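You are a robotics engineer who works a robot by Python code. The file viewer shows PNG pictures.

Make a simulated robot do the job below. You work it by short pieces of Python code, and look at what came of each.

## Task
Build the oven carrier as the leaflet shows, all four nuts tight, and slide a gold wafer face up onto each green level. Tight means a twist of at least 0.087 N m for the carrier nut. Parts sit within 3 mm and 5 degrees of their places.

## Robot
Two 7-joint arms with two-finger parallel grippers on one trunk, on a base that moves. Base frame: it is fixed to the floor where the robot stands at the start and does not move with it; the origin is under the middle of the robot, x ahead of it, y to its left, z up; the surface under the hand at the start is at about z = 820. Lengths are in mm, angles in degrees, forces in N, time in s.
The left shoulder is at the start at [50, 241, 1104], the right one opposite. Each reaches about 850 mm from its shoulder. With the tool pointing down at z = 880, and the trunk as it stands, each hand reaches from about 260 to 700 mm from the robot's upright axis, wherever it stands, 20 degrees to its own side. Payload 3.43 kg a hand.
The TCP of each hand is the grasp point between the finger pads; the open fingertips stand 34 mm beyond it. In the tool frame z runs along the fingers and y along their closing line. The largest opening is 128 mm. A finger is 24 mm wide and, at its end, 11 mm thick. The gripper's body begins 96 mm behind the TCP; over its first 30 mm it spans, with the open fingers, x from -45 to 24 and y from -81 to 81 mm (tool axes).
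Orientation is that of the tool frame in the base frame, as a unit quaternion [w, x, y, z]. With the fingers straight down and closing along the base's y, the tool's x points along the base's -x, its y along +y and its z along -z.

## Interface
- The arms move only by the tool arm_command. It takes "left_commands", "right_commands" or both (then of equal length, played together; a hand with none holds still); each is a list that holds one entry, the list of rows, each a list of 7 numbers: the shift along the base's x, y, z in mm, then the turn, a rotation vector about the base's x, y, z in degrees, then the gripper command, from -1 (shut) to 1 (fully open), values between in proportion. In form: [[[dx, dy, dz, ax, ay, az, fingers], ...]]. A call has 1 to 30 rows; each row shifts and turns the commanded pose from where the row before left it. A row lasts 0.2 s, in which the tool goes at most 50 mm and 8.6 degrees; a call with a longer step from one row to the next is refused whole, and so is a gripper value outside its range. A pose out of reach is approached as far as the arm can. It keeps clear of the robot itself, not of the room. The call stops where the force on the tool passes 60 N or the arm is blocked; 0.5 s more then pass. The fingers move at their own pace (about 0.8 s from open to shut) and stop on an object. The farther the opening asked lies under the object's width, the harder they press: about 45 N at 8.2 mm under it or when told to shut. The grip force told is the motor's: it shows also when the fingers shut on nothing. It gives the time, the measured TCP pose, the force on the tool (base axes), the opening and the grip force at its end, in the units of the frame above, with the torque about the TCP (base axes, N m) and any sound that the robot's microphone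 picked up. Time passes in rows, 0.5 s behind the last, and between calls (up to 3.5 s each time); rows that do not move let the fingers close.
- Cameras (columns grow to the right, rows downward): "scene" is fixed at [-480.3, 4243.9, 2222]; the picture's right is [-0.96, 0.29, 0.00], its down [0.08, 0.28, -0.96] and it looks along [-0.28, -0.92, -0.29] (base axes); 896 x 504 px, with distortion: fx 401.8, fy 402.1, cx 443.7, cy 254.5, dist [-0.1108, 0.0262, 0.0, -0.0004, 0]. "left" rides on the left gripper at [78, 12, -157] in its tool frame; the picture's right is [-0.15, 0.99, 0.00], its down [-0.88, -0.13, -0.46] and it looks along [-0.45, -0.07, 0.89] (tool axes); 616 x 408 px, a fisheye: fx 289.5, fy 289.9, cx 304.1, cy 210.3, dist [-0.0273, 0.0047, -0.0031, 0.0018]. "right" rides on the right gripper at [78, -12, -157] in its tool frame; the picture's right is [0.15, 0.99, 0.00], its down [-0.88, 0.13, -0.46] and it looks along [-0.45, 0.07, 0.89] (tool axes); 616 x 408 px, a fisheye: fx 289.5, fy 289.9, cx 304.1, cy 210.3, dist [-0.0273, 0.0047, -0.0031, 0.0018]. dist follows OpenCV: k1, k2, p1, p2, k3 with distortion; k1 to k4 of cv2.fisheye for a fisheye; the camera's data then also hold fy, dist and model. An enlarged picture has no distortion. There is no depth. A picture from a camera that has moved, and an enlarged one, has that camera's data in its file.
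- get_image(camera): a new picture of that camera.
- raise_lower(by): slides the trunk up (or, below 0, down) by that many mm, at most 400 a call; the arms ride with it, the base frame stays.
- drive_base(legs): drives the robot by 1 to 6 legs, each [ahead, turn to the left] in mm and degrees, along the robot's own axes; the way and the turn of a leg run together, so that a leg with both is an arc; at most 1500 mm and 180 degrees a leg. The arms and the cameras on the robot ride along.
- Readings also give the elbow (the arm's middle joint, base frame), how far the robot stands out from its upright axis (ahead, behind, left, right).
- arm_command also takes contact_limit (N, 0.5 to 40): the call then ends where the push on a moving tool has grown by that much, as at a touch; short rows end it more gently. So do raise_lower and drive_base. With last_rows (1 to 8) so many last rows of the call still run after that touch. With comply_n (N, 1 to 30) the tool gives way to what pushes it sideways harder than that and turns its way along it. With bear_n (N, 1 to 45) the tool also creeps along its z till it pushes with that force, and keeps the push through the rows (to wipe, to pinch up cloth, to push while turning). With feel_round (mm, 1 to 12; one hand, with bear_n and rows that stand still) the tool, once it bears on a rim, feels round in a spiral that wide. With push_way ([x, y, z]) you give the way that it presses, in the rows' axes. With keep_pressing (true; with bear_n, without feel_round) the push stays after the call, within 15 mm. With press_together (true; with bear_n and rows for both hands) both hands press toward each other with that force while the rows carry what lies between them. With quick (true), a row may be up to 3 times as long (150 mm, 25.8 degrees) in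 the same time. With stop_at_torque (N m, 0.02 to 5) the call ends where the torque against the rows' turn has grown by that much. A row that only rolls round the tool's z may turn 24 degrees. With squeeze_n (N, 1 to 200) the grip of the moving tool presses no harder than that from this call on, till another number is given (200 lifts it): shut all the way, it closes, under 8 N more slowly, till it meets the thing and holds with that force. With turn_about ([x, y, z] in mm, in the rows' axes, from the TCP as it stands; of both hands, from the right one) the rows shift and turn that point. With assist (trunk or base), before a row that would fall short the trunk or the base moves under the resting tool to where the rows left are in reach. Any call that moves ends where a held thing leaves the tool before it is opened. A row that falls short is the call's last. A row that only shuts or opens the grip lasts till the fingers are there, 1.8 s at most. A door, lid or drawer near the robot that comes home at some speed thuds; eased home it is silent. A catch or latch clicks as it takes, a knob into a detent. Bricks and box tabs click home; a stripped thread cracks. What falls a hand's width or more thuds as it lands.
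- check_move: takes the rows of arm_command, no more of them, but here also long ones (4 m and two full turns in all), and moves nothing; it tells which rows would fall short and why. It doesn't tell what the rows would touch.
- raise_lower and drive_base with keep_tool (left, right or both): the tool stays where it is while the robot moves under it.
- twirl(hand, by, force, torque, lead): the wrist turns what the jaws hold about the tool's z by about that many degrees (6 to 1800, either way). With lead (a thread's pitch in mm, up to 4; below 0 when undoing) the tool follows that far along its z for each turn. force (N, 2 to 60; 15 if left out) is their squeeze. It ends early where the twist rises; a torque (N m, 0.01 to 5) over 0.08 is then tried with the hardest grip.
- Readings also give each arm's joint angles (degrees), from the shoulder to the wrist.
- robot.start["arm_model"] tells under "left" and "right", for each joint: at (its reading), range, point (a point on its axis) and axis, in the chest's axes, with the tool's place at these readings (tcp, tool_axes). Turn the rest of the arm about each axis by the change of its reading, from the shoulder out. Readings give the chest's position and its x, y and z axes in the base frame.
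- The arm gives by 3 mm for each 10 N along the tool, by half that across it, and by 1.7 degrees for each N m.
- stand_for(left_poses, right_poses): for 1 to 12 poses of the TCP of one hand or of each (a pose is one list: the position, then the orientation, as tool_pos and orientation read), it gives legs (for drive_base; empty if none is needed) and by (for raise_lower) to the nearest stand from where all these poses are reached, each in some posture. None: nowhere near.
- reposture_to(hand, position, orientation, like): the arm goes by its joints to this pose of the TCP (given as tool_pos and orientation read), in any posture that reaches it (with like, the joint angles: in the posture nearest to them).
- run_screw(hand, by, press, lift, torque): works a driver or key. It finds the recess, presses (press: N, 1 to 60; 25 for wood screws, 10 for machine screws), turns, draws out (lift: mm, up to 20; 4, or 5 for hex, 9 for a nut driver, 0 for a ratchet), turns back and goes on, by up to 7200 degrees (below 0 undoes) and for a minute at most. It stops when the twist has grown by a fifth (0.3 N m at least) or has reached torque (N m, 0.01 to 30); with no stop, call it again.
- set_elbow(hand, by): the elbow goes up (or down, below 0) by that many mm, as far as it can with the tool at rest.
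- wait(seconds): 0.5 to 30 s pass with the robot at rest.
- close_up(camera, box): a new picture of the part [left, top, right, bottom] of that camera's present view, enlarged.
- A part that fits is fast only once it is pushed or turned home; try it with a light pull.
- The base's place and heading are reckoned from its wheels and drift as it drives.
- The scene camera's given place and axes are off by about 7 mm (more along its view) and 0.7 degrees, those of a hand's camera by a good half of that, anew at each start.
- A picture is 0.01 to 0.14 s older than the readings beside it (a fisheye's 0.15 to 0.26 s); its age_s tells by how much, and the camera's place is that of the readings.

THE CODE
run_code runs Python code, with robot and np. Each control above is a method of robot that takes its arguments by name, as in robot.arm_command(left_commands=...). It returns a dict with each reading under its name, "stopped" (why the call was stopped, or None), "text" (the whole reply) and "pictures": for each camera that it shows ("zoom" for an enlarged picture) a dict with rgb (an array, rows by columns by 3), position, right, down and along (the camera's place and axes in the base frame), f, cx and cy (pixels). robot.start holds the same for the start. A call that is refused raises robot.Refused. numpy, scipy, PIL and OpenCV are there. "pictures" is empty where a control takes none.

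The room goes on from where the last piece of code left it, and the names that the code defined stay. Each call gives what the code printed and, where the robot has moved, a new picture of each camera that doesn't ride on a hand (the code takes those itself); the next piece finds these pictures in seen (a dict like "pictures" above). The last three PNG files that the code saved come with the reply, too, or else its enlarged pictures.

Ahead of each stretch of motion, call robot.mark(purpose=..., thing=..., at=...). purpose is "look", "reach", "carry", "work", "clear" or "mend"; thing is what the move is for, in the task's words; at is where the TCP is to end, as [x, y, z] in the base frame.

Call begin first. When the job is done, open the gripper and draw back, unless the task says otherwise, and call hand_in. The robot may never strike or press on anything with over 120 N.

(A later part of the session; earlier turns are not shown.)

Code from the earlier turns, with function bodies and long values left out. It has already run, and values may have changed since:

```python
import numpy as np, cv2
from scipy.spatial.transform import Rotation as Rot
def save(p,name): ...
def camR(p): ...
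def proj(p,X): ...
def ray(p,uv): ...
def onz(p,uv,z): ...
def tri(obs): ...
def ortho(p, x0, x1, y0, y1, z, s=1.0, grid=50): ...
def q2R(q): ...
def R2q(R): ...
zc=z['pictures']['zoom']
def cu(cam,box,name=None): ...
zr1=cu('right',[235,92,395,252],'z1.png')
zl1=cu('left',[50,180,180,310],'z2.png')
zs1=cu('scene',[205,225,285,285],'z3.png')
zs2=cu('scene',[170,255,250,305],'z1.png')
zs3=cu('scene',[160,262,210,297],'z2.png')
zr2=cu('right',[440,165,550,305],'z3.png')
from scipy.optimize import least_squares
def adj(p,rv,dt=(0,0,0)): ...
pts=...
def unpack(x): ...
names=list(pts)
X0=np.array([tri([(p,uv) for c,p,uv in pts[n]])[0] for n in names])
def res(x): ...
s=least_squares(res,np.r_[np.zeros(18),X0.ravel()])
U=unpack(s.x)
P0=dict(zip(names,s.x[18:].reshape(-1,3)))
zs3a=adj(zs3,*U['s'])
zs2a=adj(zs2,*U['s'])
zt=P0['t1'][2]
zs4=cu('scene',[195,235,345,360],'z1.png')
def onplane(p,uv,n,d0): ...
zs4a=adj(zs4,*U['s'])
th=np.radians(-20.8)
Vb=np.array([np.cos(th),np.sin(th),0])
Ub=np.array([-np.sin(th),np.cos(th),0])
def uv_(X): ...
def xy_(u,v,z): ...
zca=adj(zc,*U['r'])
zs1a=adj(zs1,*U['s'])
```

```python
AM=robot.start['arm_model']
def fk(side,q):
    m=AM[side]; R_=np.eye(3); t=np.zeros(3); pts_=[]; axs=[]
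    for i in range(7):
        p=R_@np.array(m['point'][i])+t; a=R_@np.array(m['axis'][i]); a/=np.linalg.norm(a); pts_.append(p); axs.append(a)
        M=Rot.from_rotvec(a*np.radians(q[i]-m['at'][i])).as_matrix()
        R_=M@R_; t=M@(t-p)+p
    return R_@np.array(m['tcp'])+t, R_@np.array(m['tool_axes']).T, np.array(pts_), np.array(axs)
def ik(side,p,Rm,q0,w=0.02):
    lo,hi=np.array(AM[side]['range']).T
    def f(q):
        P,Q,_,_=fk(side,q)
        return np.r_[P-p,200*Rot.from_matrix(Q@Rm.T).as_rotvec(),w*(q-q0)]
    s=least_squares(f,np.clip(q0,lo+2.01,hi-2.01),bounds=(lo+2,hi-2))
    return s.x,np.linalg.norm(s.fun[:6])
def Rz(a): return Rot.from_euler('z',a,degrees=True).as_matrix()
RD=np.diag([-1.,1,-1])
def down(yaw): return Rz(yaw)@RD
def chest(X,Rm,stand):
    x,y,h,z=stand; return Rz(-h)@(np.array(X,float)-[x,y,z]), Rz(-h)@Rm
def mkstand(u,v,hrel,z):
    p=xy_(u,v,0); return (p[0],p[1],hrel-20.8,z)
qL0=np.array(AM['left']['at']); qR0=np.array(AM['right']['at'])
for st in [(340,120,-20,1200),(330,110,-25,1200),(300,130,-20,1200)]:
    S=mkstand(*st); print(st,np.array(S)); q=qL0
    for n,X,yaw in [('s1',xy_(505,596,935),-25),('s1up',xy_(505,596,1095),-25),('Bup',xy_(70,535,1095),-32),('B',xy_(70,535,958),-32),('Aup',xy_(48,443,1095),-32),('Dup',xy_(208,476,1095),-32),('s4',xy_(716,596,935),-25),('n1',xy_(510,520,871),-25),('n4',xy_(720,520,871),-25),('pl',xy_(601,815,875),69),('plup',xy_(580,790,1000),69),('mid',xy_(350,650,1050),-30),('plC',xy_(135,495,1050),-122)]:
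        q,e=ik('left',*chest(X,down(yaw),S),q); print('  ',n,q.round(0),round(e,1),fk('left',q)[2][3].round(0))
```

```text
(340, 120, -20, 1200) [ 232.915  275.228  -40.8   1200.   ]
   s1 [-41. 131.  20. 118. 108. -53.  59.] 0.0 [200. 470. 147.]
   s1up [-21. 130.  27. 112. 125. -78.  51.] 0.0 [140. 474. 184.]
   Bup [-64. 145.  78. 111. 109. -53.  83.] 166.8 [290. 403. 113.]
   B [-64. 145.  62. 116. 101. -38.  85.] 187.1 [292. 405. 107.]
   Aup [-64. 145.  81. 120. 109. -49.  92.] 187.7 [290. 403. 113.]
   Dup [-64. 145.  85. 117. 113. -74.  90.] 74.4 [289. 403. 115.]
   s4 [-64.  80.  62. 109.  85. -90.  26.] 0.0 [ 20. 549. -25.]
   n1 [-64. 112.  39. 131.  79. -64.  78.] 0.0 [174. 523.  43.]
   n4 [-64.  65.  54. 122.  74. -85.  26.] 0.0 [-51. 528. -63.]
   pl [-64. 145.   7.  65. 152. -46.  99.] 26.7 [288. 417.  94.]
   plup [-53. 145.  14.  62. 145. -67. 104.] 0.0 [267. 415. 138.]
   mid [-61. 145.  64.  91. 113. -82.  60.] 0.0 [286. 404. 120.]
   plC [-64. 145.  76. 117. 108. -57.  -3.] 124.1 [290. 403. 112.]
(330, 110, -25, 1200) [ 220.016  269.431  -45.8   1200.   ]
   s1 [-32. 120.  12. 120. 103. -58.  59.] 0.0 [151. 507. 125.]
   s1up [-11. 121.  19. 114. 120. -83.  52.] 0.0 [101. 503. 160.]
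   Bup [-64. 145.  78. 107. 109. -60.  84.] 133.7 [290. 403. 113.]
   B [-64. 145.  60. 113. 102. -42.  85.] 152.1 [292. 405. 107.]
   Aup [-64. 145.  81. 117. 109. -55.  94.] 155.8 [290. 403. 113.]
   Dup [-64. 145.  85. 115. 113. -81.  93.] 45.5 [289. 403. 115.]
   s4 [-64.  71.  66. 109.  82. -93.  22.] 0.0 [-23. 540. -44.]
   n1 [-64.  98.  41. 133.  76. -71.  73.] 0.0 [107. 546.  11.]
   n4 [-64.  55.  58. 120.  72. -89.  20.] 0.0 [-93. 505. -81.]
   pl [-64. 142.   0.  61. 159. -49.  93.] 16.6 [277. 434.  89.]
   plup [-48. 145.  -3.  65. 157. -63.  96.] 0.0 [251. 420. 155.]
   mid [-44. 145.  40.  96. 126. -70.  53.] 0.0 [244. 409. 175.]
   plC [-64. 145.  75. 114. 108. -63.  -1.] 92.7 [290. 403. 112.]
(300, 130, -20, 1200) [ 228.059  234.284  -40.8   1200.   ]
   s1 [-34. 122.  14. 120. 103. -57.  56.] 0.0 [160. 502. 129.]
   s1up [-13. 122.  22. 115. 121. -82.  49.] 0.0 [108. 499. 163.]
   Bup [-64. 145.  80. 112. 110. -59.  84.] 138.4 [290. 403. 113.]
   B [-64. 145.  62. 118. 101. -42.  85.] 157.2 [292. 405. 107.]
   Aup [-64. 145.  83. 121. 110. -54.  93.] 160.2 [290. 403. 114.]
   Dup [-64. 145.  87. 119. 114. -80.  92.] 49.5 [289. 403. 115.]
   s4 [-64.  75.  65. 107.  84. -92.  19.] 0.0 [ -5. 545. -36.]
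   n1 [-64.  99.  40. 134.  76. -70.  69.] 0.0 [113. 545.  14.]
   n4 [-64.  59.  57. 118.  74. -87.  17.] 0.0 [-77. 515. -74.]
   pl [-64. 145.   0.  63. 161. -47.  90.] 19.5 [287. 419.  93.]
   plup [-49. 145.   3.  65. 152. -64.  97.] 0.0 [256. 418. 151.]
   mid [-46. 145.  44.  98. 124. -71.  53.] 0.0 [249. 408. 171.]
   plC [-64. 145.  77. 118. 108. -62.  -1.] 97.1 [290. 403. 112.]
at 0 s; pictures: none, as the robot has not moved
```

```python
def ikm(side,p,Rm,seeds=None,n=12,rs=np.random.RandomState(0)):
    lo,hi=np.array(AM[side]['range']).T; mid=(lo+hi)/2; half=(hi-lo)/2; out=[]
    def f(q):
        P,Q,_,_=fk(side,q)
        return np.r_[P-p,200*Rot.from_matrix(Q@Rm.T).as_rotvec(),1.5*((q-mid)/half)**3]
    for s0 in (seeds if seeds is not None else [lo+(hi-lo)*(0.1+0.8*rs.rand(7)) for i in range(n)]):
        s=least_squares(f,np.clip(s0,lo+.01,hi-.01),bounds=(lo,hi),max_nfev=60)
        e=np.linalg.norm(s.fun[:6])
        if not any(np.abs(s.x-o[0]).max()<15 for o in out): out.append((s.x,e,np.min(half-np.abs(s.x-mid))))
    return sorted(out,key=lambda o:(o[1]>1,-o[2]))
seedL=[np.array([100,40,-70,90,-60,90,-60.]),np.array([100,40,70,90,60,90,60.]),np.array([100,40,-70,90,120,-90,60.]),np.array([100,40,70,90,-120,-90,60.])]
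for st in [(330,110,-25,1230)]:
    S=mkstand(*st); print(st,np.array(S))
    for n,X,yaw in [('s1',xy_(505,596,935),-25),('s1up',xy_(505,596,1095),-25),('Bup',xy_(70,535,1095),-32),('B',xy_(70,535,958),-32),('Aup',xy_(48,443,1095),-32),('Dup',xy_(208,476,1095),-32),('s4',xy_(716,596,935),-25),('n1',xy_(510,520,871),-25),('n4',xy_(720,520,871),-25),('pl',xy_(601,815,875),69),('plC',xy_(135,495,1050),-122)]:
        for q,e,mg in ikm('left',*chest(X,down(yaw),S),seeds=seedL)[:3]: print('  ',n,q.round(0),round(e,1),round(mg),fk('left',q)[2][3].round(0))
```

```text
(330, 110, -25, 1230) [ 220.016  269.431  -45.8   1230.   ]
   s1 [  73.   79.  -83.  119.  -98.   83. -119.] 0.0 25 [127. 541. -21.]
   s1 [ 70.  79. -79. 119.  82. -84.  61.] 0.0 25 [126. 541. -24.]
   s1 [ 126.  -15.  142.  119. -110.  -41.  -57.] 0.0 5 [305. 170. 163.]
   s1up [ 111.   77.  -94.  117.  -78.  103. -119.] 0.0 12 [132. 539.  30.]
   s1up [ 111.   77.  -93.  117.  102. -103.   61.] 0.0 12 [133. 539.  30.]
   s1up [147. -22. 135. 117.  45.  60. 140.] 0.0 1 [222. 138. 237.]
   Bup [106.  -3. -95.  62. 107. -92.  78.] 0.0 20 [347. 205.  82.]
   Bup [ 109.   -3. -100.   62.  -69.   90. -103.] 0.0 20 [343. 203.  95.]
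   Bup [ 118.  -14.  147.  144.  -59. -105.  172.] 427.8 0 [325. 178. 129.]
   B [ 89.  -2. -95.  65.  91. -85.  81.] 0.0 21 [359. 211. -10.]
   B [  91.   -2.  -99.   65.  -85.   82. -100.] 0.0 21 [359. 209.   3.]
   B [ 105.  -18.  147.  144.  -51. -107.  172.] 416.3 0 [342. 154.  62.]
   Aup [108.  -9. -94.  70. 109. -90.  92.] 0.0 14 [339. 174.  93.]
   Aup [111.  -9. -98.  70. -67.  87. -90.] 0.0 14 [334. 173. 107.]
   Aup [ 108.  -17.  147.  144.  -67. -115.  172.] 440.9 0 [341. 163.  75.]
   Dup [ 116.   21. -100.  106.  -67.   84.  -85.] 0.0 31 [317. 336. 127.]
   Dup [113.  22. -97. 106. 111. -86.  96.] 0.0 29 [322. 338. 114.]
   Dup [170.  81. 147. 144. -40.  -2. 172.] 275.2 0 [ 73. 549.  36.]
   s4 [ 38. 109. -63. 108.  98. -64.  22.] 0.0 36 [  7. 540.  71.]
   s4 [103.   6. 110. 108.  84.  66.  91.] 0.0 29 [351. 290.  62.]
   s4 [ 98.   4. 107. 108. -93. -71. -89.] 0.0 27 [355. 282.  39.]
   n1 [  46.   82.  -72.  131. -111.   75. -109.] 0.0 13 [ 98. 546. -37.]
   n1 [ 42.  82. -67. 131.  69. -75.  71.] 0.0 13 [ 96. 546. -40.]
   n1 [116. -18. 147. 131. 102.  38.  95.] 0.0 0 [326. 156. 116.]
   n4 [  90.    6.  115.  118.  -78.  -69. -106.] 0.0 26 [356. 292. -10.]
   n4 [ 96.   9. 118. 118.  99.  62.  73.] 0.0 26 [353. 307.  21.]
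   n4 [ 30. 114. -75. 118.  91. -43.  28.] 0.0 26 [  0. 533.  96.]
   pl [ 75.  55. -87.  47. -90.  77. -73.] 0.0 38 [238. 483. -51.]
   pl [ 69.  54. -76.  47.  83. -80. 107.] 0.0 35 [235. 482. -64.]
   pl [ 76.   9.  90.  47. -78. -82.  58.] 0.0 32 [345. 307. -74.]
   plC [104.  10. -97.  89. 104. -86.   2.] 0.0 29 [350. 275.  74.]
   plC [  91.   10.  -82.   92.  -90.   99. -172.] 11.4 0 [359. 276.  10.]
   plC [ 95. -23. 147.   2.  48. 114. 129.] 120.7 0 [340. 130.   8.]
at 0 s; pictures: none, as the robot has not moved
```

```python
tgt=xy_(330,100,0); print(tgt)
robot.mark(purpose='reach',thing='spacer columns (stand at the bench)',at=[650,215,1180])
r=robot.raise_lower(by=100); print(r['text'])
h=np.degrees(np.arctan2(tgt[1]+0.8,tgt[0]-1.6)); d=float(np.hypot(tgt[0]-1.6,tgt[1]+0.8))
r=robot.drive_base(legs=[[0,float(h-0.2)],[d,0],[0,float(-45.8-h)]]); print(r['text'])
def img(cam,name=None):
    p=robot.get_image(camera=cam)['pictures'][cam]
    if name: save(p,name)
    return p
pl=img('left','l.png'); pr=img('right','r.png')
```

```text
[210.668 272.982   0.   ]
clock: 1.8
left_tool_pos: [345.0, 273.4, 1179.1]
left_orientation: [0.0, 0.0, 1.0, -0.001]
left_ft_force: [-0.1, -0.6, -0.3]
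left_moment: [0.0, 0.01, -0.01]
left_opening: 128.1
left_grip_force: 0.0
left_joint angles: [-10.5, 133.6, 34.0, 114.0, 136.1, -87.1, 40.4]
left_elbow: [107.9, 460.1, 1416.5]
right_tool_pos: [429.8, -96.3, 1238.1]
right_orientation: [0.0, 0.0, 1.0, 0.0]
right_ft_force: [-0.1, 0.6, -0.1]
right_moment: [-0.02, 0.04, -0.01]
right_opening: 128.0
right_grip_force: 0.1
right_joint angles: [116.5, 21.5, -76.4, 81.1, -66.9, 115.5, -112.0]
right_elbow: [312.9, -334.9, 1337.2]
trunk travel left (down, up): [-375.0, 26.0]
robot x, y, heading: [1.6, -0.8, 0.2]
stands out: [475.0, 280.0, 533.0, 405.0]
chest position: [0.5, 0.1, 1201.5]
chest axes: [[1.0, 0.0, -0.0002], [0.0, 1.0, -0.0001], [0.0002, 0.0001, 1.0]]
clock: 10.6
left_tool_pos: [651.7, 223.2, 1180.5]
left_orientation: [0.001, 0.38, 0.925, 0.0]
left_ft_force: [-0.2, 0.3, 1.5]
left_moment: [-0.02, 0.02, 0.02]
left_opening: 128.1
left_grip_force: 0.1
left_joint angles: [-10.5, 133.6, 34.0, 114.0, 136.1, -87.2, 40.3]
left_elbow: [610.3, 522.1, 1417.5]
right_tool_pos: [451.2, -98.7, 1238.5]
right_orientation: [0.001, 0.38, 0.925, 0.0]
right_ft_force: [-0.8, -0.2, -0.1]
right_moment: [-0.03, 0.03, -0.02]
right_opening: 128.0
right_grip_force: 0.1
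right_joint angles: [116.5, 21.5, -76.3, 81.1, -67.0, 115.5, -112.1]
right_elbow: [199.4, -187.6, 1337.5]
trunk travel left (down, up): [-373.0, 28.0]
robot x, y, heading: [211.1, 271.3, -44.9]
stands out: [475.0, 280.0, 533.0, 405.0]
chest position: [213.8, 270.7, 1203.3]
chest axes: [[0.7105, -0.7037, 0.0], [0.7037, 0.7105, -0.0002], [0.0002, 0.0001, 1.0]]
at 11 s; pictures: scene, l.png, r.png
```

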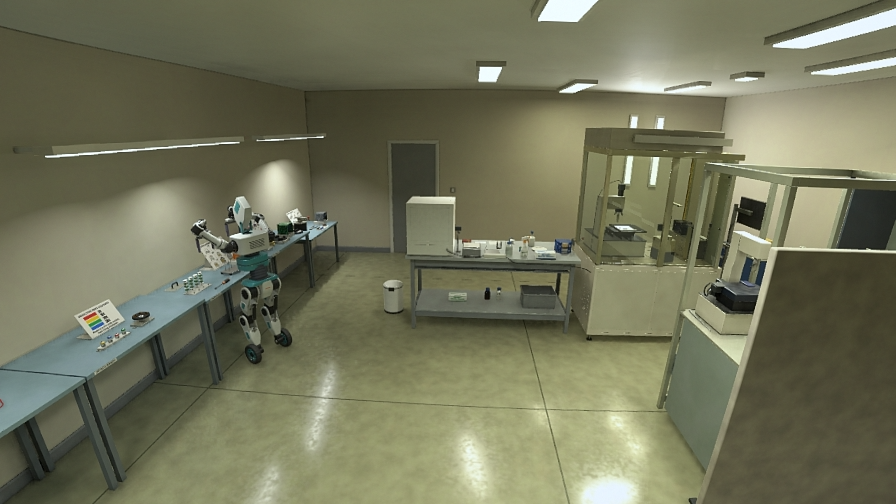

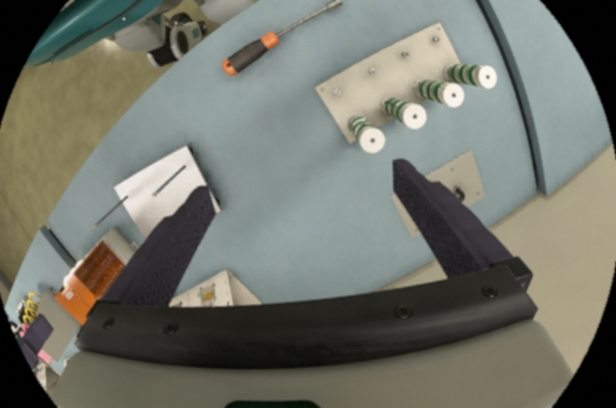

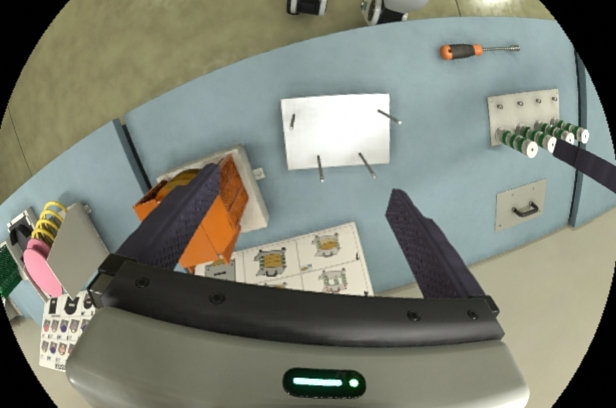

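```python
ST={}
def keep(r):
    ST.update({k:v for k,v in r.items() if k not in('pictures','text')}); return r
keep(r)
def pose(side): return np.array(ST[side+'_tool_pos'],float), q2R(ST[side+'_orientation'])
import pickle,os
SHOTS={}
def shot(tag,cam,box=None,name=None,rot=False):
    p=cu(cam,box) if box is not None else img(cam)
    p=dict(p); p['cam']=cam
    if cam!='scene': p['tcp'],p['Rt']=pose(cam)
    SHOTS[tag]=p
    if name: save(np.ascontiguousarray(p['rgb'][::-1,::-1]) if rot else p['rgb'],name)
    return p
shot('leaf1','right',[275,215,375,315],'z1.png',rot=True)
shot('leaf2','right',[195,215,295,315],'z2.png',rot=True)
shot('car_r1','right',[270,65,410,205],'z3.png')
print(pl['position'],pl['right'],pl['down'],pl['along'], pose('left'))
```

```text
[ 603.7  287.5 1337.3] [0.799 0.601 0.001] [ 0.535 -0.712  0.455] [ 0.274 -0.364 -0.89 ] (array([ 651.7,  223.2, 1180.5]), array([[-0.711,  0.703,  0.002],
       [ 0.703,  0.711, -0.001],
       [-0.002,  0.001, -1.   ]]))
at 11 s; pictures: z1.png, z2.png, z3.png
```

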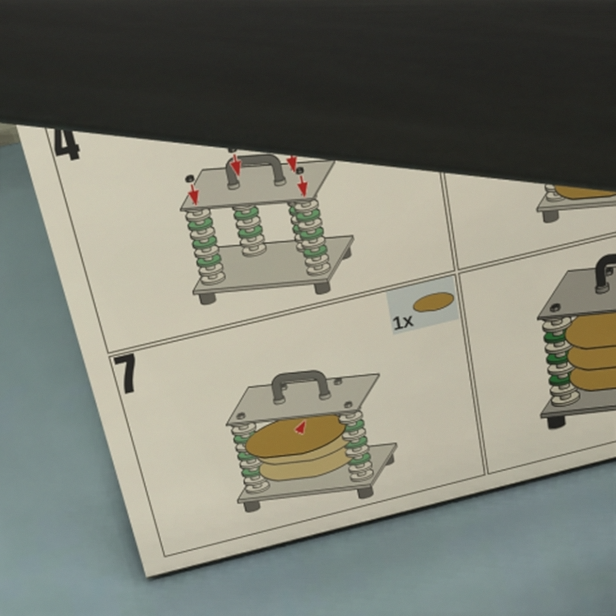

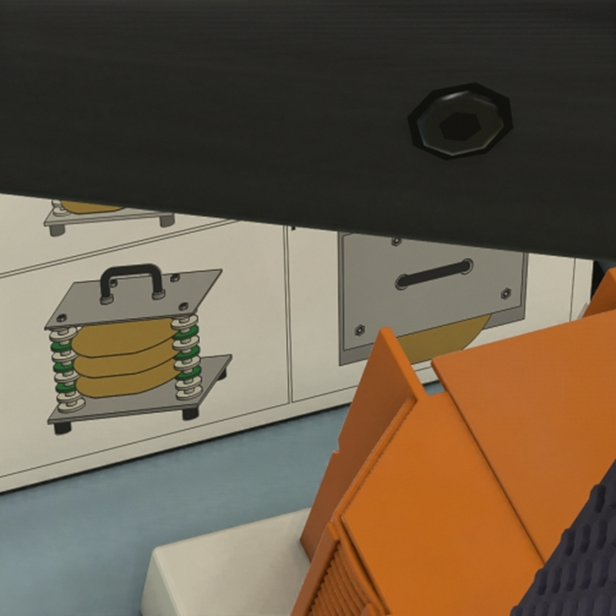

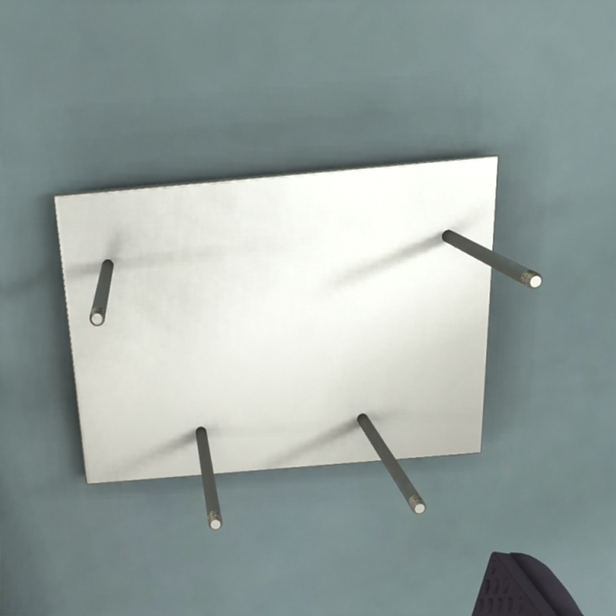

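```python
shot('tray_l1','left',[310,15,500,165],'z1.png')
shot('car_l1','left',[90,135,220,265],'z2.png')
shot('tray_r1','right',[480,70,600,190],'z3.png')
shot('plate_r1','right',[485,165,560,240]); shot('plate_l1','left',[385,140,495,250]);
```

```text
at 11 s; pictures: z1.png, z2.png, z3.png
```

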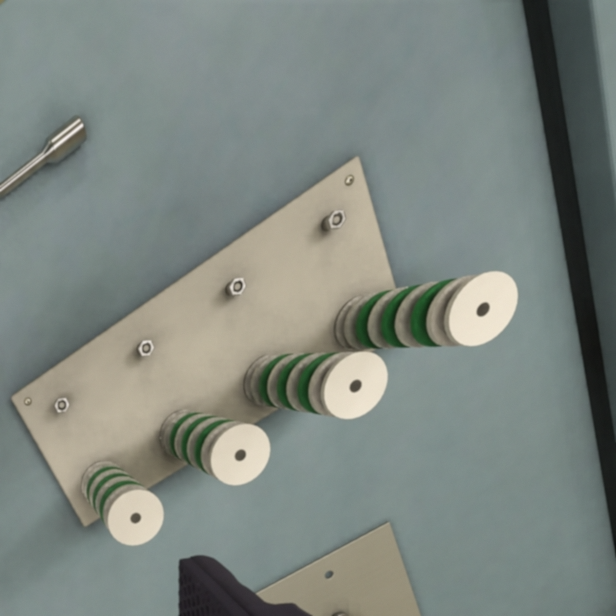

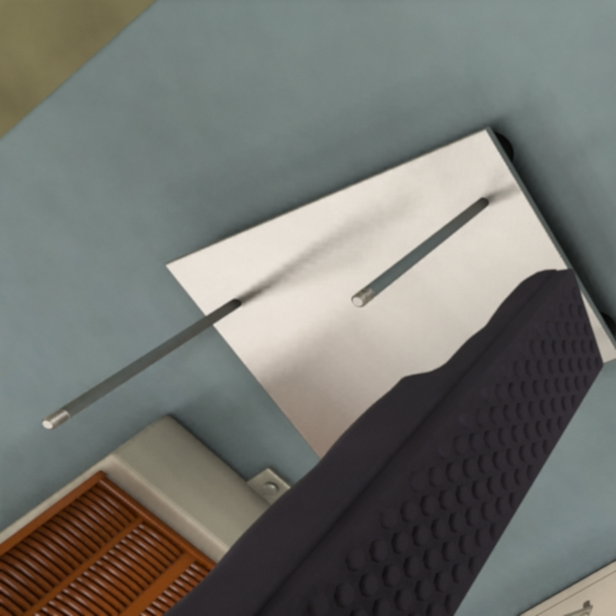

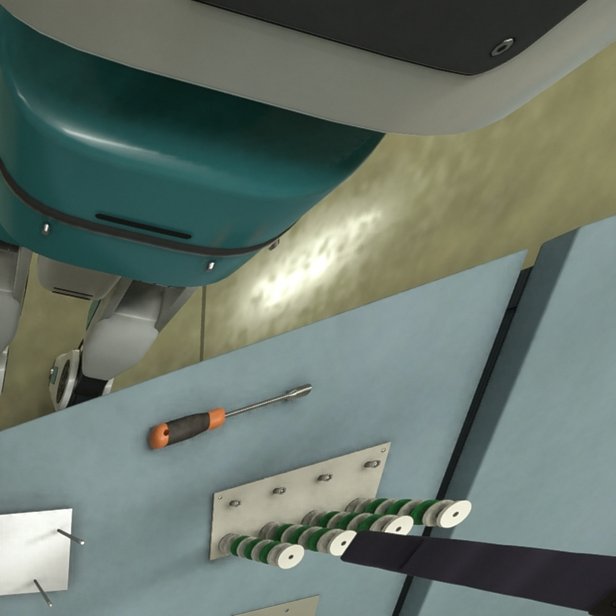

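```python
save(SHOTS['plate_r1'],'z1.png')
shot('fingA_l1','left',[160,165,235,240],'z2.png')
shot('fingB_l1','left',[375,140,450,215],'z3.png')
```

```text
at 11 s; pictures: z1.png, z2.png, z3.png
```

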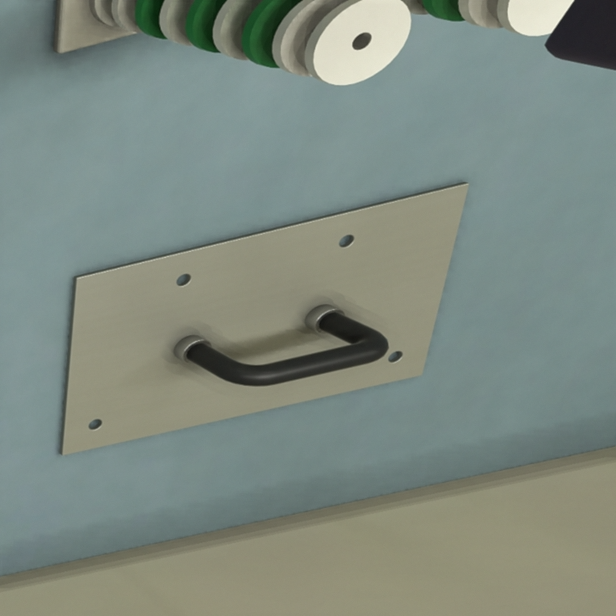

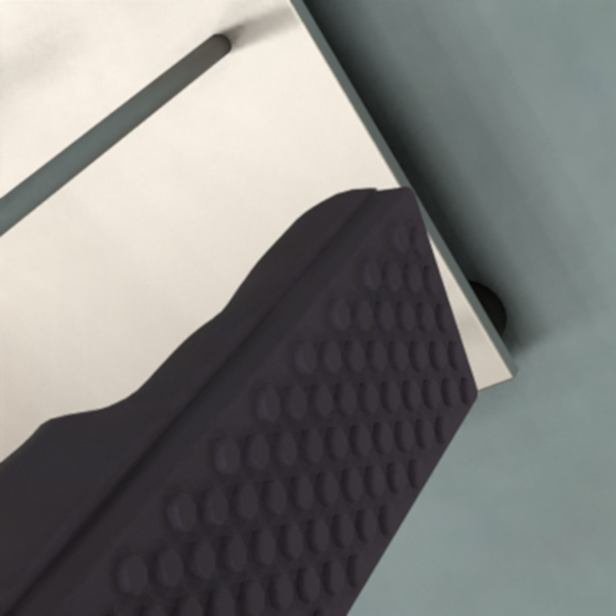

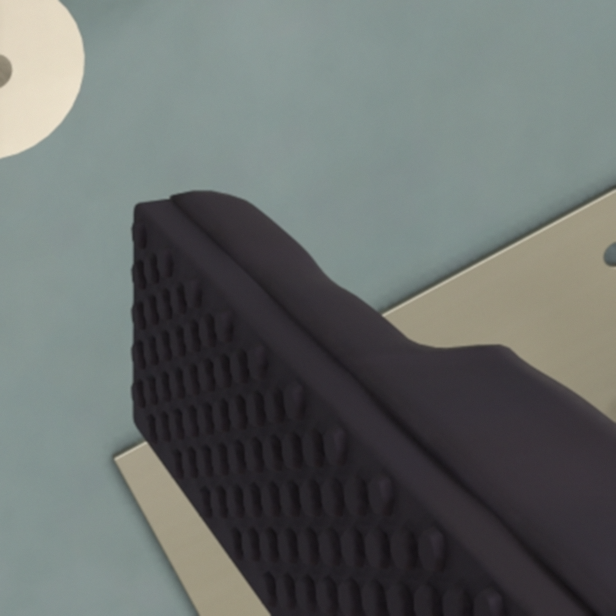

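```python
# stand-0 shots
for tag,p,cam in (('car_r0',zr1,'right'),('car_l0',zl1,'left'),('tray_r0',zr2,'right')):
    p=dict(p); p['cam']=cam; p['tcp']=np.array(robot.start[cam+'_tool_pos'],float); p['Rt']=q2R(robot.start[cam+'_orientation']); p['stand']=0; SHOTS[tag]=p
for t,p in SHOTS.items(): p.setdefault('stand',1)
def totool(p,X): return p['Rt'].T@(np.asarray(X)-p['tcp'])
for t,uvs in (('fingA_l1',[(413,188),(478,395)]),('fingB_l1',[(135,205),(134,418)])):
    p=SHOTS[t]
    for uv in uvs:
        d=p['Rt'].T@ray(p,uv); o=np.array([78,12,-157.]); print(t,o+d*(34-o[2])/d[2])
for t in ('car_l0','car_l1','car_r0','car_r1'):
    p=SHOTS[t]; print(t,totool(p,p['position']),(camR(p)@p['Rt']).round(4).tolist())
print(SHOTS['car_l1']['right'].tolist(), ST['left_orientation'])
shot('fingA_r1','right',[165,145,240,220],'z1.png')
shot('fingB_r1','right',[370,170,445,245],'z2.png')
shot('s1_l1','left',[312,70,402,160],'z3.png')
```

```text
fingA_l1 [ 12.692 -69.401  34.   ]
fingA_l1 [-11.588 -69.687  34.   ]
fingB_l1 [12.104 65.733 34.   ]
fingB_l1 [-11.59   65.573  34.   ]
car_l0 [  76.7     11.584 -158.123] [[-0.1458, 0.9893, -0.002], [-0.8804, -0.1307, -0.4558], [-0.4513, -0.0646, 0.89]]
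car_l1 [  79.05    12.107 -156.937] [[-0.1462, 0.9893, 0.0005], [-0.8816, -0.1299, -0.4539], [-0.4489, -0.0667, 0.8911]]
car_r0 [  76.6  -12.2 -155. ] [[0.146, 0.9892, 0.0], [-0.8805, 0.1299, -0.4558], [-0.451, 0.0666, 0.8901]]
car_r1 [  75.368  -11.109 -156.048] [[0.1443, 0.9895, 0.0002], [-0.8815, 0.1287, -0.4545], [-0.4497, 0.0655, 0.8908]]
[0.7994, 0.6008, 0.0005] [0.001, 0.38, 0.925, 0.0]
at 11 s; pictures: z1.png, z2.png, z3.png
```

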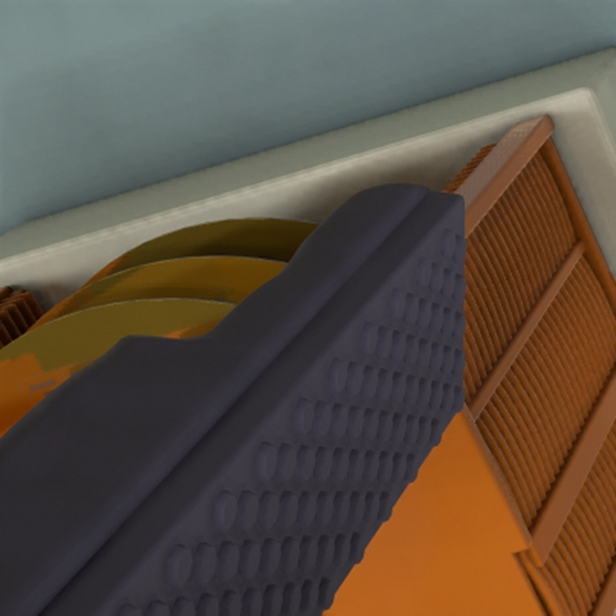

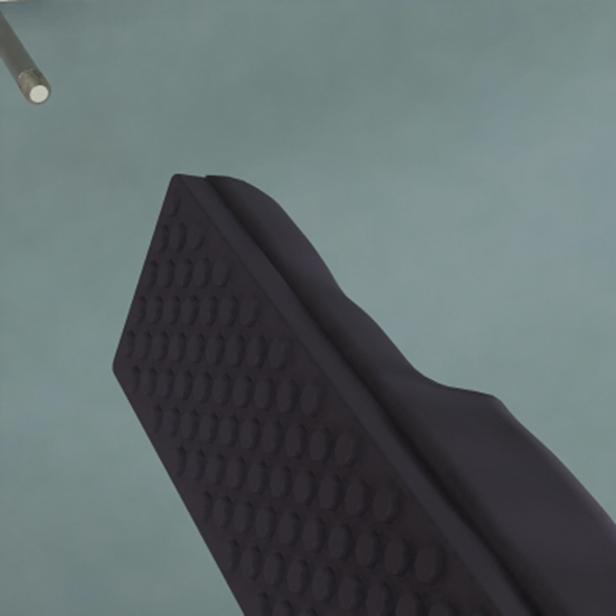

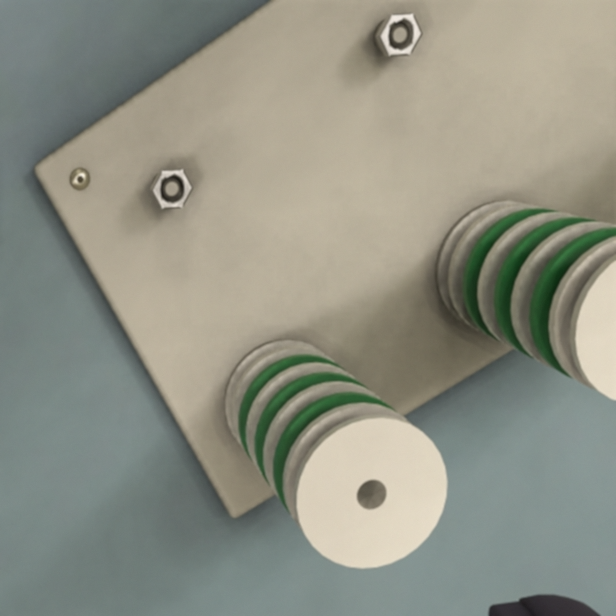

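```python
for t,uvs in (('fingA_r1',[(464,196),(464,406)]),('fingB_r1',[(174,174),(113,368)])):
    p=SHOTS[t]
    for uv in uvs:
        d=p['Rt'].T@ray(p,uv); o=np.array([78,-12,-157.]); print(t,o+d*(34-o[2])/d[2])
def crop(tag,uv,r=20,s=8):
    im=SHOTS[tag]['rgb']; 
    M=np.array([[s,0,-(uv[0]-r)*s],[0,s,-(uv[1]-r)*s]],float)
    c=cv2.warpAffine(im,M,(2*r*s,2*r*s),flags=cv2.INTER_CUBIC)
    cv2.drawMarker(c,(r*s,r*s),(255,0,0),0,14,1); return c
def blob(tag,uv,r=10,bright=True,frac=0.5):
    g=SHOTS[tag]['rgb'].astype(float).mean(2); s=4
    M=np.array([[s,0,-(uv[0]-r)*s],[0,s,-(uv[1]-r)*s]],float)
    c=cv2.warpAffine(g,M,(2*r*s+1,2*r*s+1),flags=cv2.INTER_CUBIC)
    if not bright: c=-c
    c0=np.median(c[r*s-6:r*s+7,r*s-6:r*s+7])
    yy,xx=np.mgrid[:c.shape[0],:c.shape[1]]; rr=np.hypot(xx-r*s,yy-r*s)
    bg=np.median(c[(rr>0.75*r*s)&(rr<r*s)])
    m=(c>c0-(c0-bg)*frac).astype(np.uint8); n,lab=cv2.connectedComponents(m); m=lab==lab[r*s,r*s]
    return (xx[m].mean()/s+uv[0]-r, yy[m].mean()/s+uv[1]-r)
def sheet(items,name,r=20,s=5,cols=5):
    cs=[crop(t,uv,r,s) for t,uv in items]
    while len(cs)%cols: cs.append(np.zeros_like(cs[0]))
    save(np.vstack([np.hstack(cs[i:i+cols]) for i in range(0,len(cs),cols)]),name)
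OBS=[]
def ob(n,tag,uv,sig=1.0): OBS.append((n,tag,(float(uv[0]),float(uv[1])),sig))
for tag,d in {'car_r0':dict(At=(215.5,223),Bt=(148.5,477.5),Ct=(321.5,603),Dt=(561.5,514)),'car_r1':dict(At=(96.5,319),Bt=(215.5,524),Ct=(419,508),Dt=(535,281)),'car_l1':dict(At=(48,425),Dt=(358,301)),'car_l0':dict(At=(131,339),Bt=(230,479))}.items():
    for n,uv in d.items():
        b=blob(tag,uv,8,True,0.3); ob(n,tag,b if np.hypot(*np.subtract(b,uv))<1.5 else uv,0.7)
for tag,d in {'car_r0':dict(c1=(238,49),c2=(41,300),c3=(367,548),c4=(572,354)),'car_r1':dict(c1=(54,196),c2=(87,483),c3=(481,452),c4=(498,156)),'car_l1':dict(c1=(165,264),c4=(487,128)),'car_l0':dict(c1=(311,143),c2=(304,315)),
  'tray_l1':dict(t1=(11,398),t2=(358,156),t4=(85,526),n1=(61.5,405.5),n2=(146,348),n3=(236.5,287),n4=(336,219)),'tray_r0':dict(t1=(58,318),t2=(323,462),n2=(151,410),n3=(219,447),n4=(285,481)),'tray_r1':dict(t1=(214,492),t2=(391,442),t4=(210,558))}.items():
    for n,uv in d.items(): ob(n,tag,uv,1.2)
for tag,d in {'tray_l1':dict(s1=(135.5,518),s2=(240.5,455),s3=(355.5,386),s4=(483,309)),'tray_r1':dict(s1=(291,556),s2=(343,543),s3=(399,527),s4=(456,513)),'plate_r1':dict(s1=(362,41),hC=(183,280),hB=(346,241),hD=(95,424),hA=(395,356)),'s1_l1':dict(s1=(371.5,494))}.items():
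    for n,uv in d.items(): ob(n,tag,blob(tag,uv,22 if tag=='s1_l1' else 5 if tag=='tray_r1' else 12,False),0.7)
ob('hB','tray_l1',blob('tray_l1',(329,574),8,False),0.7)
sheet([(t,uv) for n,t,uv,sg in OBS],'z1.png',r=12,s=4,cols=12)
print([(n,t) for n,t,uv,sg in OBS])
```

```text
fingA_r1 [  8.956 -62.386  34.   ]
fingA_r1 [-14.104 -62.193  34.   ]
fingB_r1 [ 8.751 64.439 34.   ]
fingB_r1 [-13.989  64.426  34.   ]
[('At', 'car_r0'), ('Bt', 'car_r0'), ('Ct', 'car_r0'), ('Dt', 'car_r0'), ('At', 'car_r1'), ('Bt', 'car_r1'), ('Ct', 'car_r1'), ('Dt', 'car_r1'), ('At', 'car_l1'), ('Dt', 'car_l1'), ('At', 'car_l0'), ('Bt', 'car_l0'), ('c1', 'car_r0'), ('c2', 'car_r0'), ('c3', 'car_r0'), ('c4', 'car_r0'), ('c1', 'car_r1'), ('c2', 'car_r1'), ('c3', 'car_r1'), ('c4', 'car_r1'), ('c1', 'car_l1'), ('c4', 'car_l1'), ('c1', 'car_l0'), ('c2', 'car_l0'), ('t1', 'tray_l1'), ('t2', 'tray_l1'), ('t4', 'tray_l1'), ('n1', 'tray_l1'), ('n2', 'tray_l1'), ('n3', 'tray_l1'), ('n4', 'tray_l1'), ('t1', 'tray_r0'), ('t2', 'tray_r0'), ('n2', 'tray_r0'), ('n3', 'tray_r0'), ('n4', 'tray_r0'), ('t1', 'tray_r1'), ('t2', 'tray_r1'), ('t4', 'tray_r1'), ('s1', 'tray_l1'), ('s2', 'tray_l1'), ('s3', 'tray_l1'), ('s4', 'tray_l1'), ('s1', 'tray_r1'), ('s2', 'tray_r1'), ('s3', 'tray_r1'), ('s4', 'tray_r1'), ('s1', 'plate_r1'), ('hC', 'plate_r1'), ('hB', 'plate_r1'), ('hD', 'plate_r1'), ('hA', 'plate_r1'), ('s1', 's1_l1'), ('hB', 'tray_l1')]
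at 11 s; pictures: z1.png
```

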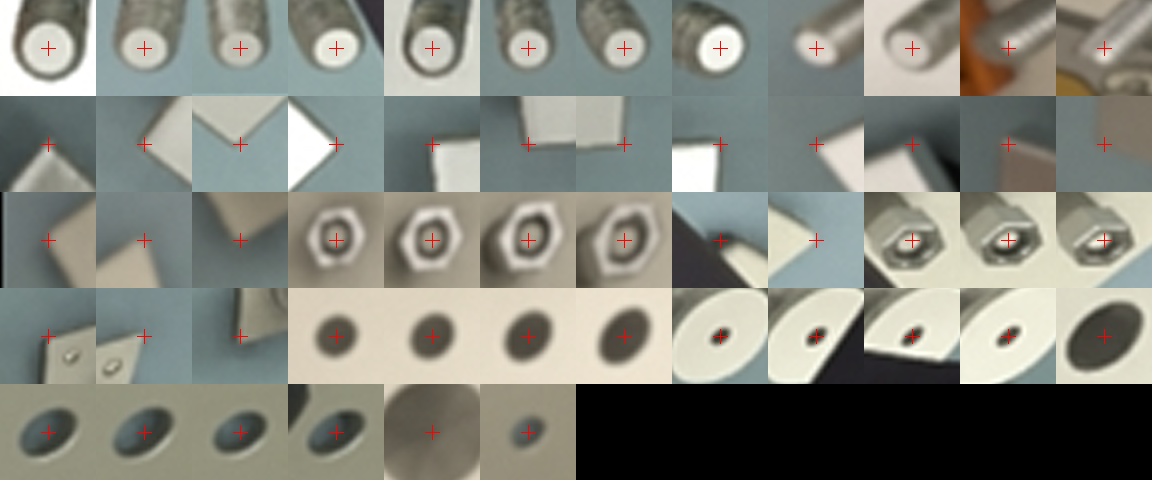

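```python
def orth(M):
    u,s_,vt=np.linalg.svd(M); return u@vt
NOM={'left':(np.array([78,12,-157.]),orth(np.array([[-0.146,0.9893,0],[-0.8805,-0.1299,-0.4558],[-0.451,-0.0666,0.8901]]))),
     'right':(np.array([78,-12,-157.]),orth(np.array([[0.146,0.9893,0],[-0.8805,0.1299,-0.4558],[-0.451,0.0666,0.8901]])))}
def rv(v): return Rot.from_rotvec(np.radians(v)).as_matrix()
def tool_of(p):
    t0,C0=NOM[p['cam']]
    Rt=orth(0.75*orth(camR(p)).T@C0+0.25*p['Rt'])
    return 0.5*(p['tcp']+np.array(p['position'])-Rt@t0),Rt
CAL={'left':np.zeros(7),'right':np.zeros(7)}
def camfrom(p,T,Rt,c=None):
    c=CAL[p['cam']] if c is None else c
    t0,C0=NOM[p['cam']]; Cw=(Rt@rv(c[:3])@C0.T).T
    q=dict(p); q['position']=T+Rt@(t0+c[3:6]); q['right'],q['down'],q['along']=Cw
    q['f']=p['f']*(1+c[6]); 
    if 'fy' in p: q['fy']=p['fy']*(1+c[6])
    return q
def pid(p): return (p['cam'],)+tuple(np.round(p['position'],1))
FING=[('fingA_l1',(413,188),1,-1),('fingA_l1',(478,395),-1,-1),('fingB_l1',(135,205),1,1),('fingB_l1',(134,418),-1,1),
      ('fingA_r1',(464,196),1,-1),('fingA_r1',(464,406),-1,-1),('fingB_r1',(174,174),1,1),('fingB_r1',(113,368),-1,1)]
TOOLOBS=[]   # (tag,uv,point in tool frame,sigma)
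SAMEZ=[['At','Bt','Ct','Dt'],['c1','c2','c3','c4'],['t1','t2','t4'],['n1','n2','n3','n4'],['s1','s2','s3','s4'],['hA','hB','hC','hD']]
EXTRA=[]
PT={}; DP={}; STAND={}; CUR=1
def BA(verbose=True):
    global PT,DP,FG
    nm=sorted({o[0] for o in OBS}); pids=sorted({pid(SHOTS[o[1]]) for o in OBS}); stands=sorted({SHOTS[o[1]]['stand'] for o in OBS}-{CUR})
    base={t:tool_of(SHOTS[t]) for t in {o[1] for o in OBS}}
    X0=[]
    for n in nm:
        if n in PT: X0.append(PT[n]); continue
        oo=[(SHOTS[t],uv) for m,t,uv,sg in OBS if m==n]
        X0.append(tri(oo)[0] if len({pid(p) for p,uv in oo})>1 else onz(oo[0][0],oo[0][1],850))
    n1=16; n2=n1+3*len(stands); n3=n2+6*len(pids)
    x0=np.r_[CAL['left'],CAL['right'],65,11.7,np.zeros(n3-n1),np.ravel(X0)]
    bytag={}
    for i,o in enumerate(OBS): bytag.setdefault(o[1],[]).append(i)
    def cams(x):
        cal={'left':x[:7],'right':x[7:14]}; out={}
        for t in bytag:
            p=SHOTS[t]; T,Rt=base[t]; d=x[n2+6*pids.index(pid(p)):][:6]
            T=T+d[:3]; Rt=rv(d[3:])@Rt
            if p['stand']!=CUR:
                s_=x[n1+3*stands.index(p['stand']):][:3]; M=Rz(s_[2]); T=M@T+[s_[0],s_[1],0]; Rt=M@Rt
            out[t]=camfrom(p,T,Rt,cal[p['cam']])
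        return cal,out
    def f(x,rep=False):
        cal,cs=cams(x); X=dict(zip(nm,x[n3:].reshape(-1,3))); r=[]
        for t,ii in bytag.items():
            e=(proj(cs[t],np.array([X[OBS[i][0]] for i in ii]))-np.array([OBS[i][2] for i in ii]))
            if rep: print(t,{OBS[i][0]:ee.round(1).tolist() for i,ee in zip(ii,e) if np.hypot(*ee)>1.5*OBS[i][3]},'rms',np.sqrt((e**2).mean()).round(2))
            r+=list((e/np.array([OBS[i][3] for i in ii])[:,None]).ravel())
        for t,uv,sx,sy in FING:
            p=SHOTS[t]; e=proj(camfrom(p,np.zeros(3),np.eye(3),cal[p['cam']]),np.array([sx*x[15],sy*x[14],34.]))-uv; r+=list(e/2.5)
            if rep: print(t,e.round(1),end=' ')
        for t,uv,Xt,sg in TOOLOBS:
            p=SHOTS[t]; e=proj(camfrom(p,np.zeros(3),np.eye(3),cal[p['cam']]),np.array(Xt,float))-uv; r+=list(e/sg)
        for c in cal.values(): r+=list(c[:3]/0.3)+list(c[3:6]/np.array([3,3,4.5]))+[c[6]/0.002]
        r+=[(x[14]-65)/0.8,(x[15]-11.7)/0.4]
        r+=list((x[n1:n2].reshape(-1,3)/[20,20,2]).ravel())+list((x[n2:n3].reshape(-1,6)/[.6,.6,.6,.06,.06,.06]).ravel())
        for g in SAMEZ:
            g=[k for k in g if k in X]; r+=[(X[k][2]-X[g[0]][2])/0.2 for k in g[1:]]
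        for e in EXTRA: r+=list(np.atleast_1d(e(X)))
        return np.array(r)
    s=least_squares(f,x0,loss='soft_l1',f_scale=2,x_scale='jac'); x=s.x
    CAL['left']=x[:7].copy(); CAL['right']=x[7:14].copy(); FG=x[14:16]
    PT=dict(zip(nm,x[n3:].reshape(-1,3))); DP={k:x[n2+6*i:][:6] for i,k in enumerate(pids)}
    cov=np.linalg.pinv(s.jac.T@s.jac); sd=np.sqrt(np.diag(cov))
    if verbose:
        f(x,True); print('\nCAL',CAL,'\nsd',sd[:14],'fing',FG,'stands',x[n1:n2],'rms',np.sqrt(np.mean(s.fun**2)))
        for k in pids: print(k[0],np.array(k[1:]),DP[k].round(2))
        for i,n in enumerate(nm): print(n,PT[n].round(1),sd[n3+3*i:][:3].round(1))
def C(tag):
    p=SHOTS[tag]; T,Rt=tool_of(p); d=DP.get(pid(p),np.zeros(6)); return camfrom(p,T+d[:3],rv(d[3:])@Rt)
def CT(tag): return camfrom(SHOTS[tag],np.zeros(3),np.eye(3))
EXTRA.append(lambda X:(X['hA'][2]-X['t1'][2]+1.5)/1.5)
BA()
```

```text
Traceback (most recent call last):
  File "code18", line 78, in <module>
    BA()
    ~~^^
  File "code18", line 28, in BA
    nm=sorted({o[0] for o in OBS}); pids=sorted({pid(SHOTS[o[1]]) for o in OBS}); stands=sorted({SHOTS[o[1]]['stand'] for o in OBS}-{CUR})
                                                                                                 ~~~~~~~~~~~^^^^^^^^^
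KeyError: 'stand'
at 11 s; pictures: none, as the robot has not moved
```

```python
for t,p in SHOTS.items(): p.setdefault('stand',1)
def shot(tag,cam,box=None,name=None,rot=False):
    p=cu(cam,box) if box is not None else img(cam)
    p=dict(p); p['cam']=cam; p['stand']=CUR
    if cam!='scene': p['tcp'],p['Rt']=pose(cam); p['open']=ST[cam+'_opening']
    SHOTS[tag]=p
    if name: save(np.ascontiguousarray(p['rgb'][::-1,::-1]) if rot else p['rgb'],name)
    return p
BA()
```

```text
car_r0 {} rms 0.34
car_r1 {} rms 0.17
car_l1 {} rms 0.56
car_l0 {'Bt': [-0.0, 2.1]} rms 1.03
tray_l1 {} rms 0.3
tray_r0 {} rms 0.69
tray_r1 {'t1': [-0.7, 1.8]} rms 0.69
plate_r1 {} rms 0.14
s1_l1 {} rms 0.08
fingA_l1 [-0.6  0.2] fingA_l1 [ 1.4 -1. ] fingB_l1 [-0.7 -1.7] fingB_l1 [-0.2  2.5] fingA_r1 [0.5 1.6] fingA_r1 [-1.4 -1.7] fingB_r1 [0.6 0.2] fingB_r1 [ 0.4 -0. ] 
CAL {'left': array([-0.023, -0.125, -0.173, -2.388,  1.065,  7.371,  0.   ]), 'right': array([-0.032, -0.014,  0.046,  4.989, -1.698, -4.726,  0.   ])} 
sd [0.114 0.146 0.083 0.88  0.505 1.859 0.002 0.101 0.129 0.089 0.947 0.467 1.972 0.002] fing [65.027 11.658] stands [ 7.219 -5.759  0.675] rms 0.4698495307859917
left [ 268.7  285.9 1237.9] [-0.09  0.17  0.49 -0.01 -0.01 -0.  ]
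left [ 603.7  287.5 1337.3] [ 0.14 -0.17 -0.32  0.01  0.    0.01]
right [ 353.9 -107.4 1294.1] [ 0.1  -0.17 -0.07 -0.02 -0.01  0.  ]
right [ 389.5  -53.5 1394.4] [-0.14  0.17 -0.07  0.02 -0.01 -0.  ]
At [ 438.  -113.5  977.5] [1.  0.9 1.9]
Bt [ 533.  -124.8  977.4] [1.  0.9 1.9]
Ct [577.3 -53.2 977.5] [1.  0.8 1.9]
Dt [524.5  26.8 977.5] [0.9 0.8 1.9]
c1 [ 398.1 -115.   844.1] [1.2 1.  2.1]
c2 [ 520.4 -190.2  844.1] [1.2 1.1 2.1]
c3 [630.3 -11.9 844.1] [1.3 1.  2.1]
c4 [507.9  63.4 844. ] [1.1 1.  2.1]
hA [1045.   341.9  821.7] [2.4 1.7 2.7]
hB [949.6 334.2 821.7] [2.  1.5 2.7]
hC [920.3 255.1 821.7] [2.  1.4 2.7]
hD [987.9 187.2 821.7] [2.2 1.3 2.7]
n1 [670.3 295.6 838.1] [1.4 1.4 2.6]
n2 [694.  361.7 838.1] [1.3 1.5 2.6]
n3 [718.4 427.  838.1] [1.4 1.7 2.6]
n4 [742.3 493.3 838.1] [1.4 2.  2.6]
s1 [735.6 271.9 949.2] [1. 1. 2.]
s2 [759.7 337.6 949.2] [1.1 1.2 2.1]
s3 [784.  403.5 949.2] [1.2 1.3 2.1]
s4 [808.3 469.4 949.2] [1.3 1.5 2.1]
t1 [637.4 275.9 823.2] [1.3 1.4 2.6]
t2 [730.9 530.1 823.2] [1.4 2.1 2.6]
t4 [748.6 236.7 823.2] [1.6 1.4 2.6]
at 11 s; pictures: none, as the robot has not moved
```

```python
from scipy.spatial.transform import Slerp
from scipy.ndimage import gaussian_filter1d
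CMD={}; GR={'left':1.0,'right':1.0}
def sync(side):
    p=dict(img(side)); p['cam']=side; p['tcp'],p['Rt']=pose(side); CMD[side]=tool_of(p); return CMD[side]
def g_(mm): return float(np.clip(mm/64-1,-1,1))
def plan(side,wps,v=40,w=7.0,n=None,blend=25,grip=None,gspan=(0,1),start=None,acc=16):
    """wps: list of (pos,R); rounded corners, eased ends"""
    p0,R0=start or CMD[side]; P=[np.array(p0,float)]; Rs=[R0]
    for p,Rm in wps: P.append(np.array(P[-1] if p is None else p,float)); Rs.append(Rs[-1] if Rm is None else Rm)
    seg=[max(np.linalg.norm(P[i+1]-P[i]),np.degrees(Rot.from_matrix(Rs[i+1]@Rs[i].T).magnitude())*v/w,1e-3) for i in range(len(wps))]
    S=np.r_[0,np.cumsum(seg)]; Ltot=S[-1]; ds=min(1.0,Ltot/50); ss=np.linspace(0,Ltot,int(Ltot/ds)+1)
    pp=np.stack([np.interp(ss,S,np.array(P)[:,k]) for k in range(3)],1)
    qq=Slerp(S,Rot.from_matrix(np.array(Rs)))(np.clip(ss,0,Ltot)).as_quat()
    for i in range(1,len(qq)):
        if qq[i]@qq[i-1]<0: qq[i]*=-1
    if blend and len(wps)>1:
        m=len(ss)-1
        def sm(a):
            e=np.vstack([2*a[0]-a[:0:-1],a,2*a[-1]-a[-2::-1]]); return gaussian_filter1d(e,blend/ds/2,axis=0,mode='nearest',truncate=3)[m:2*m+1]
        pp=sm(pp); qq=sm(qq); pp[-1]=P[-1]
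    def prof(k): 
        i=np.arange(k); return np.minimum(v,np.minimum((i+0.6)*acc,(k-i-0.4)*acc))
    if n is None:
        n=1
        while prof(n).sum()<Ltot: n+=1
    pr_=prof(n); si=np.cumsum(pr_)/pr_.sum()*Ltot
    rows=[]; pa,Ra=P[0],R0; g0=GR[side]; g1=g0 if grip is None else grip
    for i,s_ in enumerate(si):
        pb=np.array([np.interp(s_,ss,pp[:,k]) for k in range(3)]); Rb=Rot.from_quat([np.interp(s_,ss,qq[:,k]) for k in range(4)]).as_matrix()
        if i==n-1: pb,Rb=P[-1],Rs[-1]
        a=np.clip(((i+1)/n-gspan[0])/max(gspan[1]-gspan[0],1e-6),0,1)
        rows.append([float(x) for x in np.r_[pb-pa,np.degrees(Rot.from_matrix(Rb@Ra.T).as_rotvec()),g0+(g1-g0)*a]]); pa,Ra=pb,Rb
    return rows
def endof(side,rows,start=None):
    p,Rm=start or CMD[side]; p=p.copy()
    for r_ in rows: p=p+r_[:3]; Rm=rv(r_[3:6])@Rm
    return p,Rm
def brief(r,sides=('left',)):
    keep(r)
    for s_ in sides:
        p,Rm=pose(s_); c=CMD.get(s_)
        print(s_,'t',r['clock'],'pos',p,'err',(p-c[0]).round(1),np.degrees(Rot.from_matrix(Rm@c[1].T).as_rotvec()).round(2),'F',r[s_+'_ft_force'],'M',r[s_+'_moment'],'open',r[s_+'_opening'],'gf',r[s_+'_grip_force'],'q',r[s_+'_joint angles'])
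    ex=[l for l in r['text'].split('\n') if not any(l.startswith(k) for k in('clock','left_','right_','trunk travel','robot x','stands out','chest '))]
    if r['stopped'] or ex: print('STOP:',r['stopped'],ex)
def run(left=None,right=None,**kw):
    a={}
    if left is not None: a['left_commands']=[left]
    if right is not None: a['right_commands']=[right]
    r=robot.arm_command(**a,**kw); sides=[]
    for s_,rows in (('left',left),('right',right)):
        if rows is not None: CMD[s_]=endof(s_,rows); GR[s_]=rows[-1][6]; sides.append(s_)
    brief(r,sides)
    if r['stopped']:
        for s_ in sides: sync(s_)
    return r
def chk(left=None,right=None):
    a={}
    if left is not None: a['left_commands']=[left]
    if right is not None: a['right_commands']=[right]
    r=robot.check_move(**a); print(r['text']); return r
def horiz(h,pitch=0):
    a=np.radians(h); M=np.array([[np.sin(a),-np.cos(a),0],[0,0,-1],[np.cos(a),np.sin(a),0]]).T
    return Rot.from_rotvec(M[:,0]*np.radians(-pitch)).as_matrix()@M
print(sync('left'),sync('right'))
YAW=-60
s1=PT['s1']; 
rowsL=plan('left',[(s1+[0,0,70],down(YAW))],grip=g_(54)); print(len(rowsL))
chk(left=rowsL)
def lrows(side,wps,start=None):
    p,Rm=start or CMD[side]; rows=[]
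    for q,Q in wps:
        rows.append([float(x) for x in np.r_[np.array(q)-p,np.degrees(Rot.from_matrix(Q@Rm.T).as_rotvec()),0]]); p,Rm=np.array(q,float),Q
    return rows
chk(left=lrows('left',[(s1+[0,0,70],down(YAW)),(s1+[0,0,-14],down(YAW)),(s1+[0,0,155],down(YAW)),(PT['Ct']+[0,0,125],down(YAW)),(PT['At']+[0,0,125],down(YAW)),(PT['At']+[0,0,-21],down(YAW))]))
RP=(np.array([300,-232,1045.]),horiz(-8))
rowsR=plan('right',[(np.array([350,-190,1170.]),Slerp([0,1],Rot.from_matrix([CMD['right'][1],RP[1]]))(0.55).as_matrix()),RP],grip=g_(22)); print(len(rowsR))
chk(right=rowsR)
```

```text
(array([ 651.259,  223.693, 1180.401]), array([[-0.711,  0.703,  0.001],
       [ 0.703,  0.711,  0.   ],
       [-0.   ,  0.001, -1.   ]])) (array([ 452.34 ,  -99.302, 1237.98 ]), array([[-0.71 ,  0.704,  0.001],
       [ 0.704,  0.71 , -0.   ],
       [-0.001,  0.   , -1.   ]]))
7
every row is in reach
left hand would fall short: row 4, 5, 6 (row 4: joint 1, 2 at its end (1 is at the shoulder); short by 116.0 mm and 0.0 degrees; another posture of the arm reaches the last pose; with assist the robot looks for a place from which the rows are in reach)
23
right hand would fall short: row 12, 13, 14, 15, 16, 17, 18, 19, 20, 21, 22, 23 (row 12: joint 4 at its end (1 is at the shoulder); short by 9.0 mm and 4.0 degrees; another posture of the arm reaches the last pose; with assist the robot looks for a place from which the rows are in reach)
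at 11 s; pictures: scene
```

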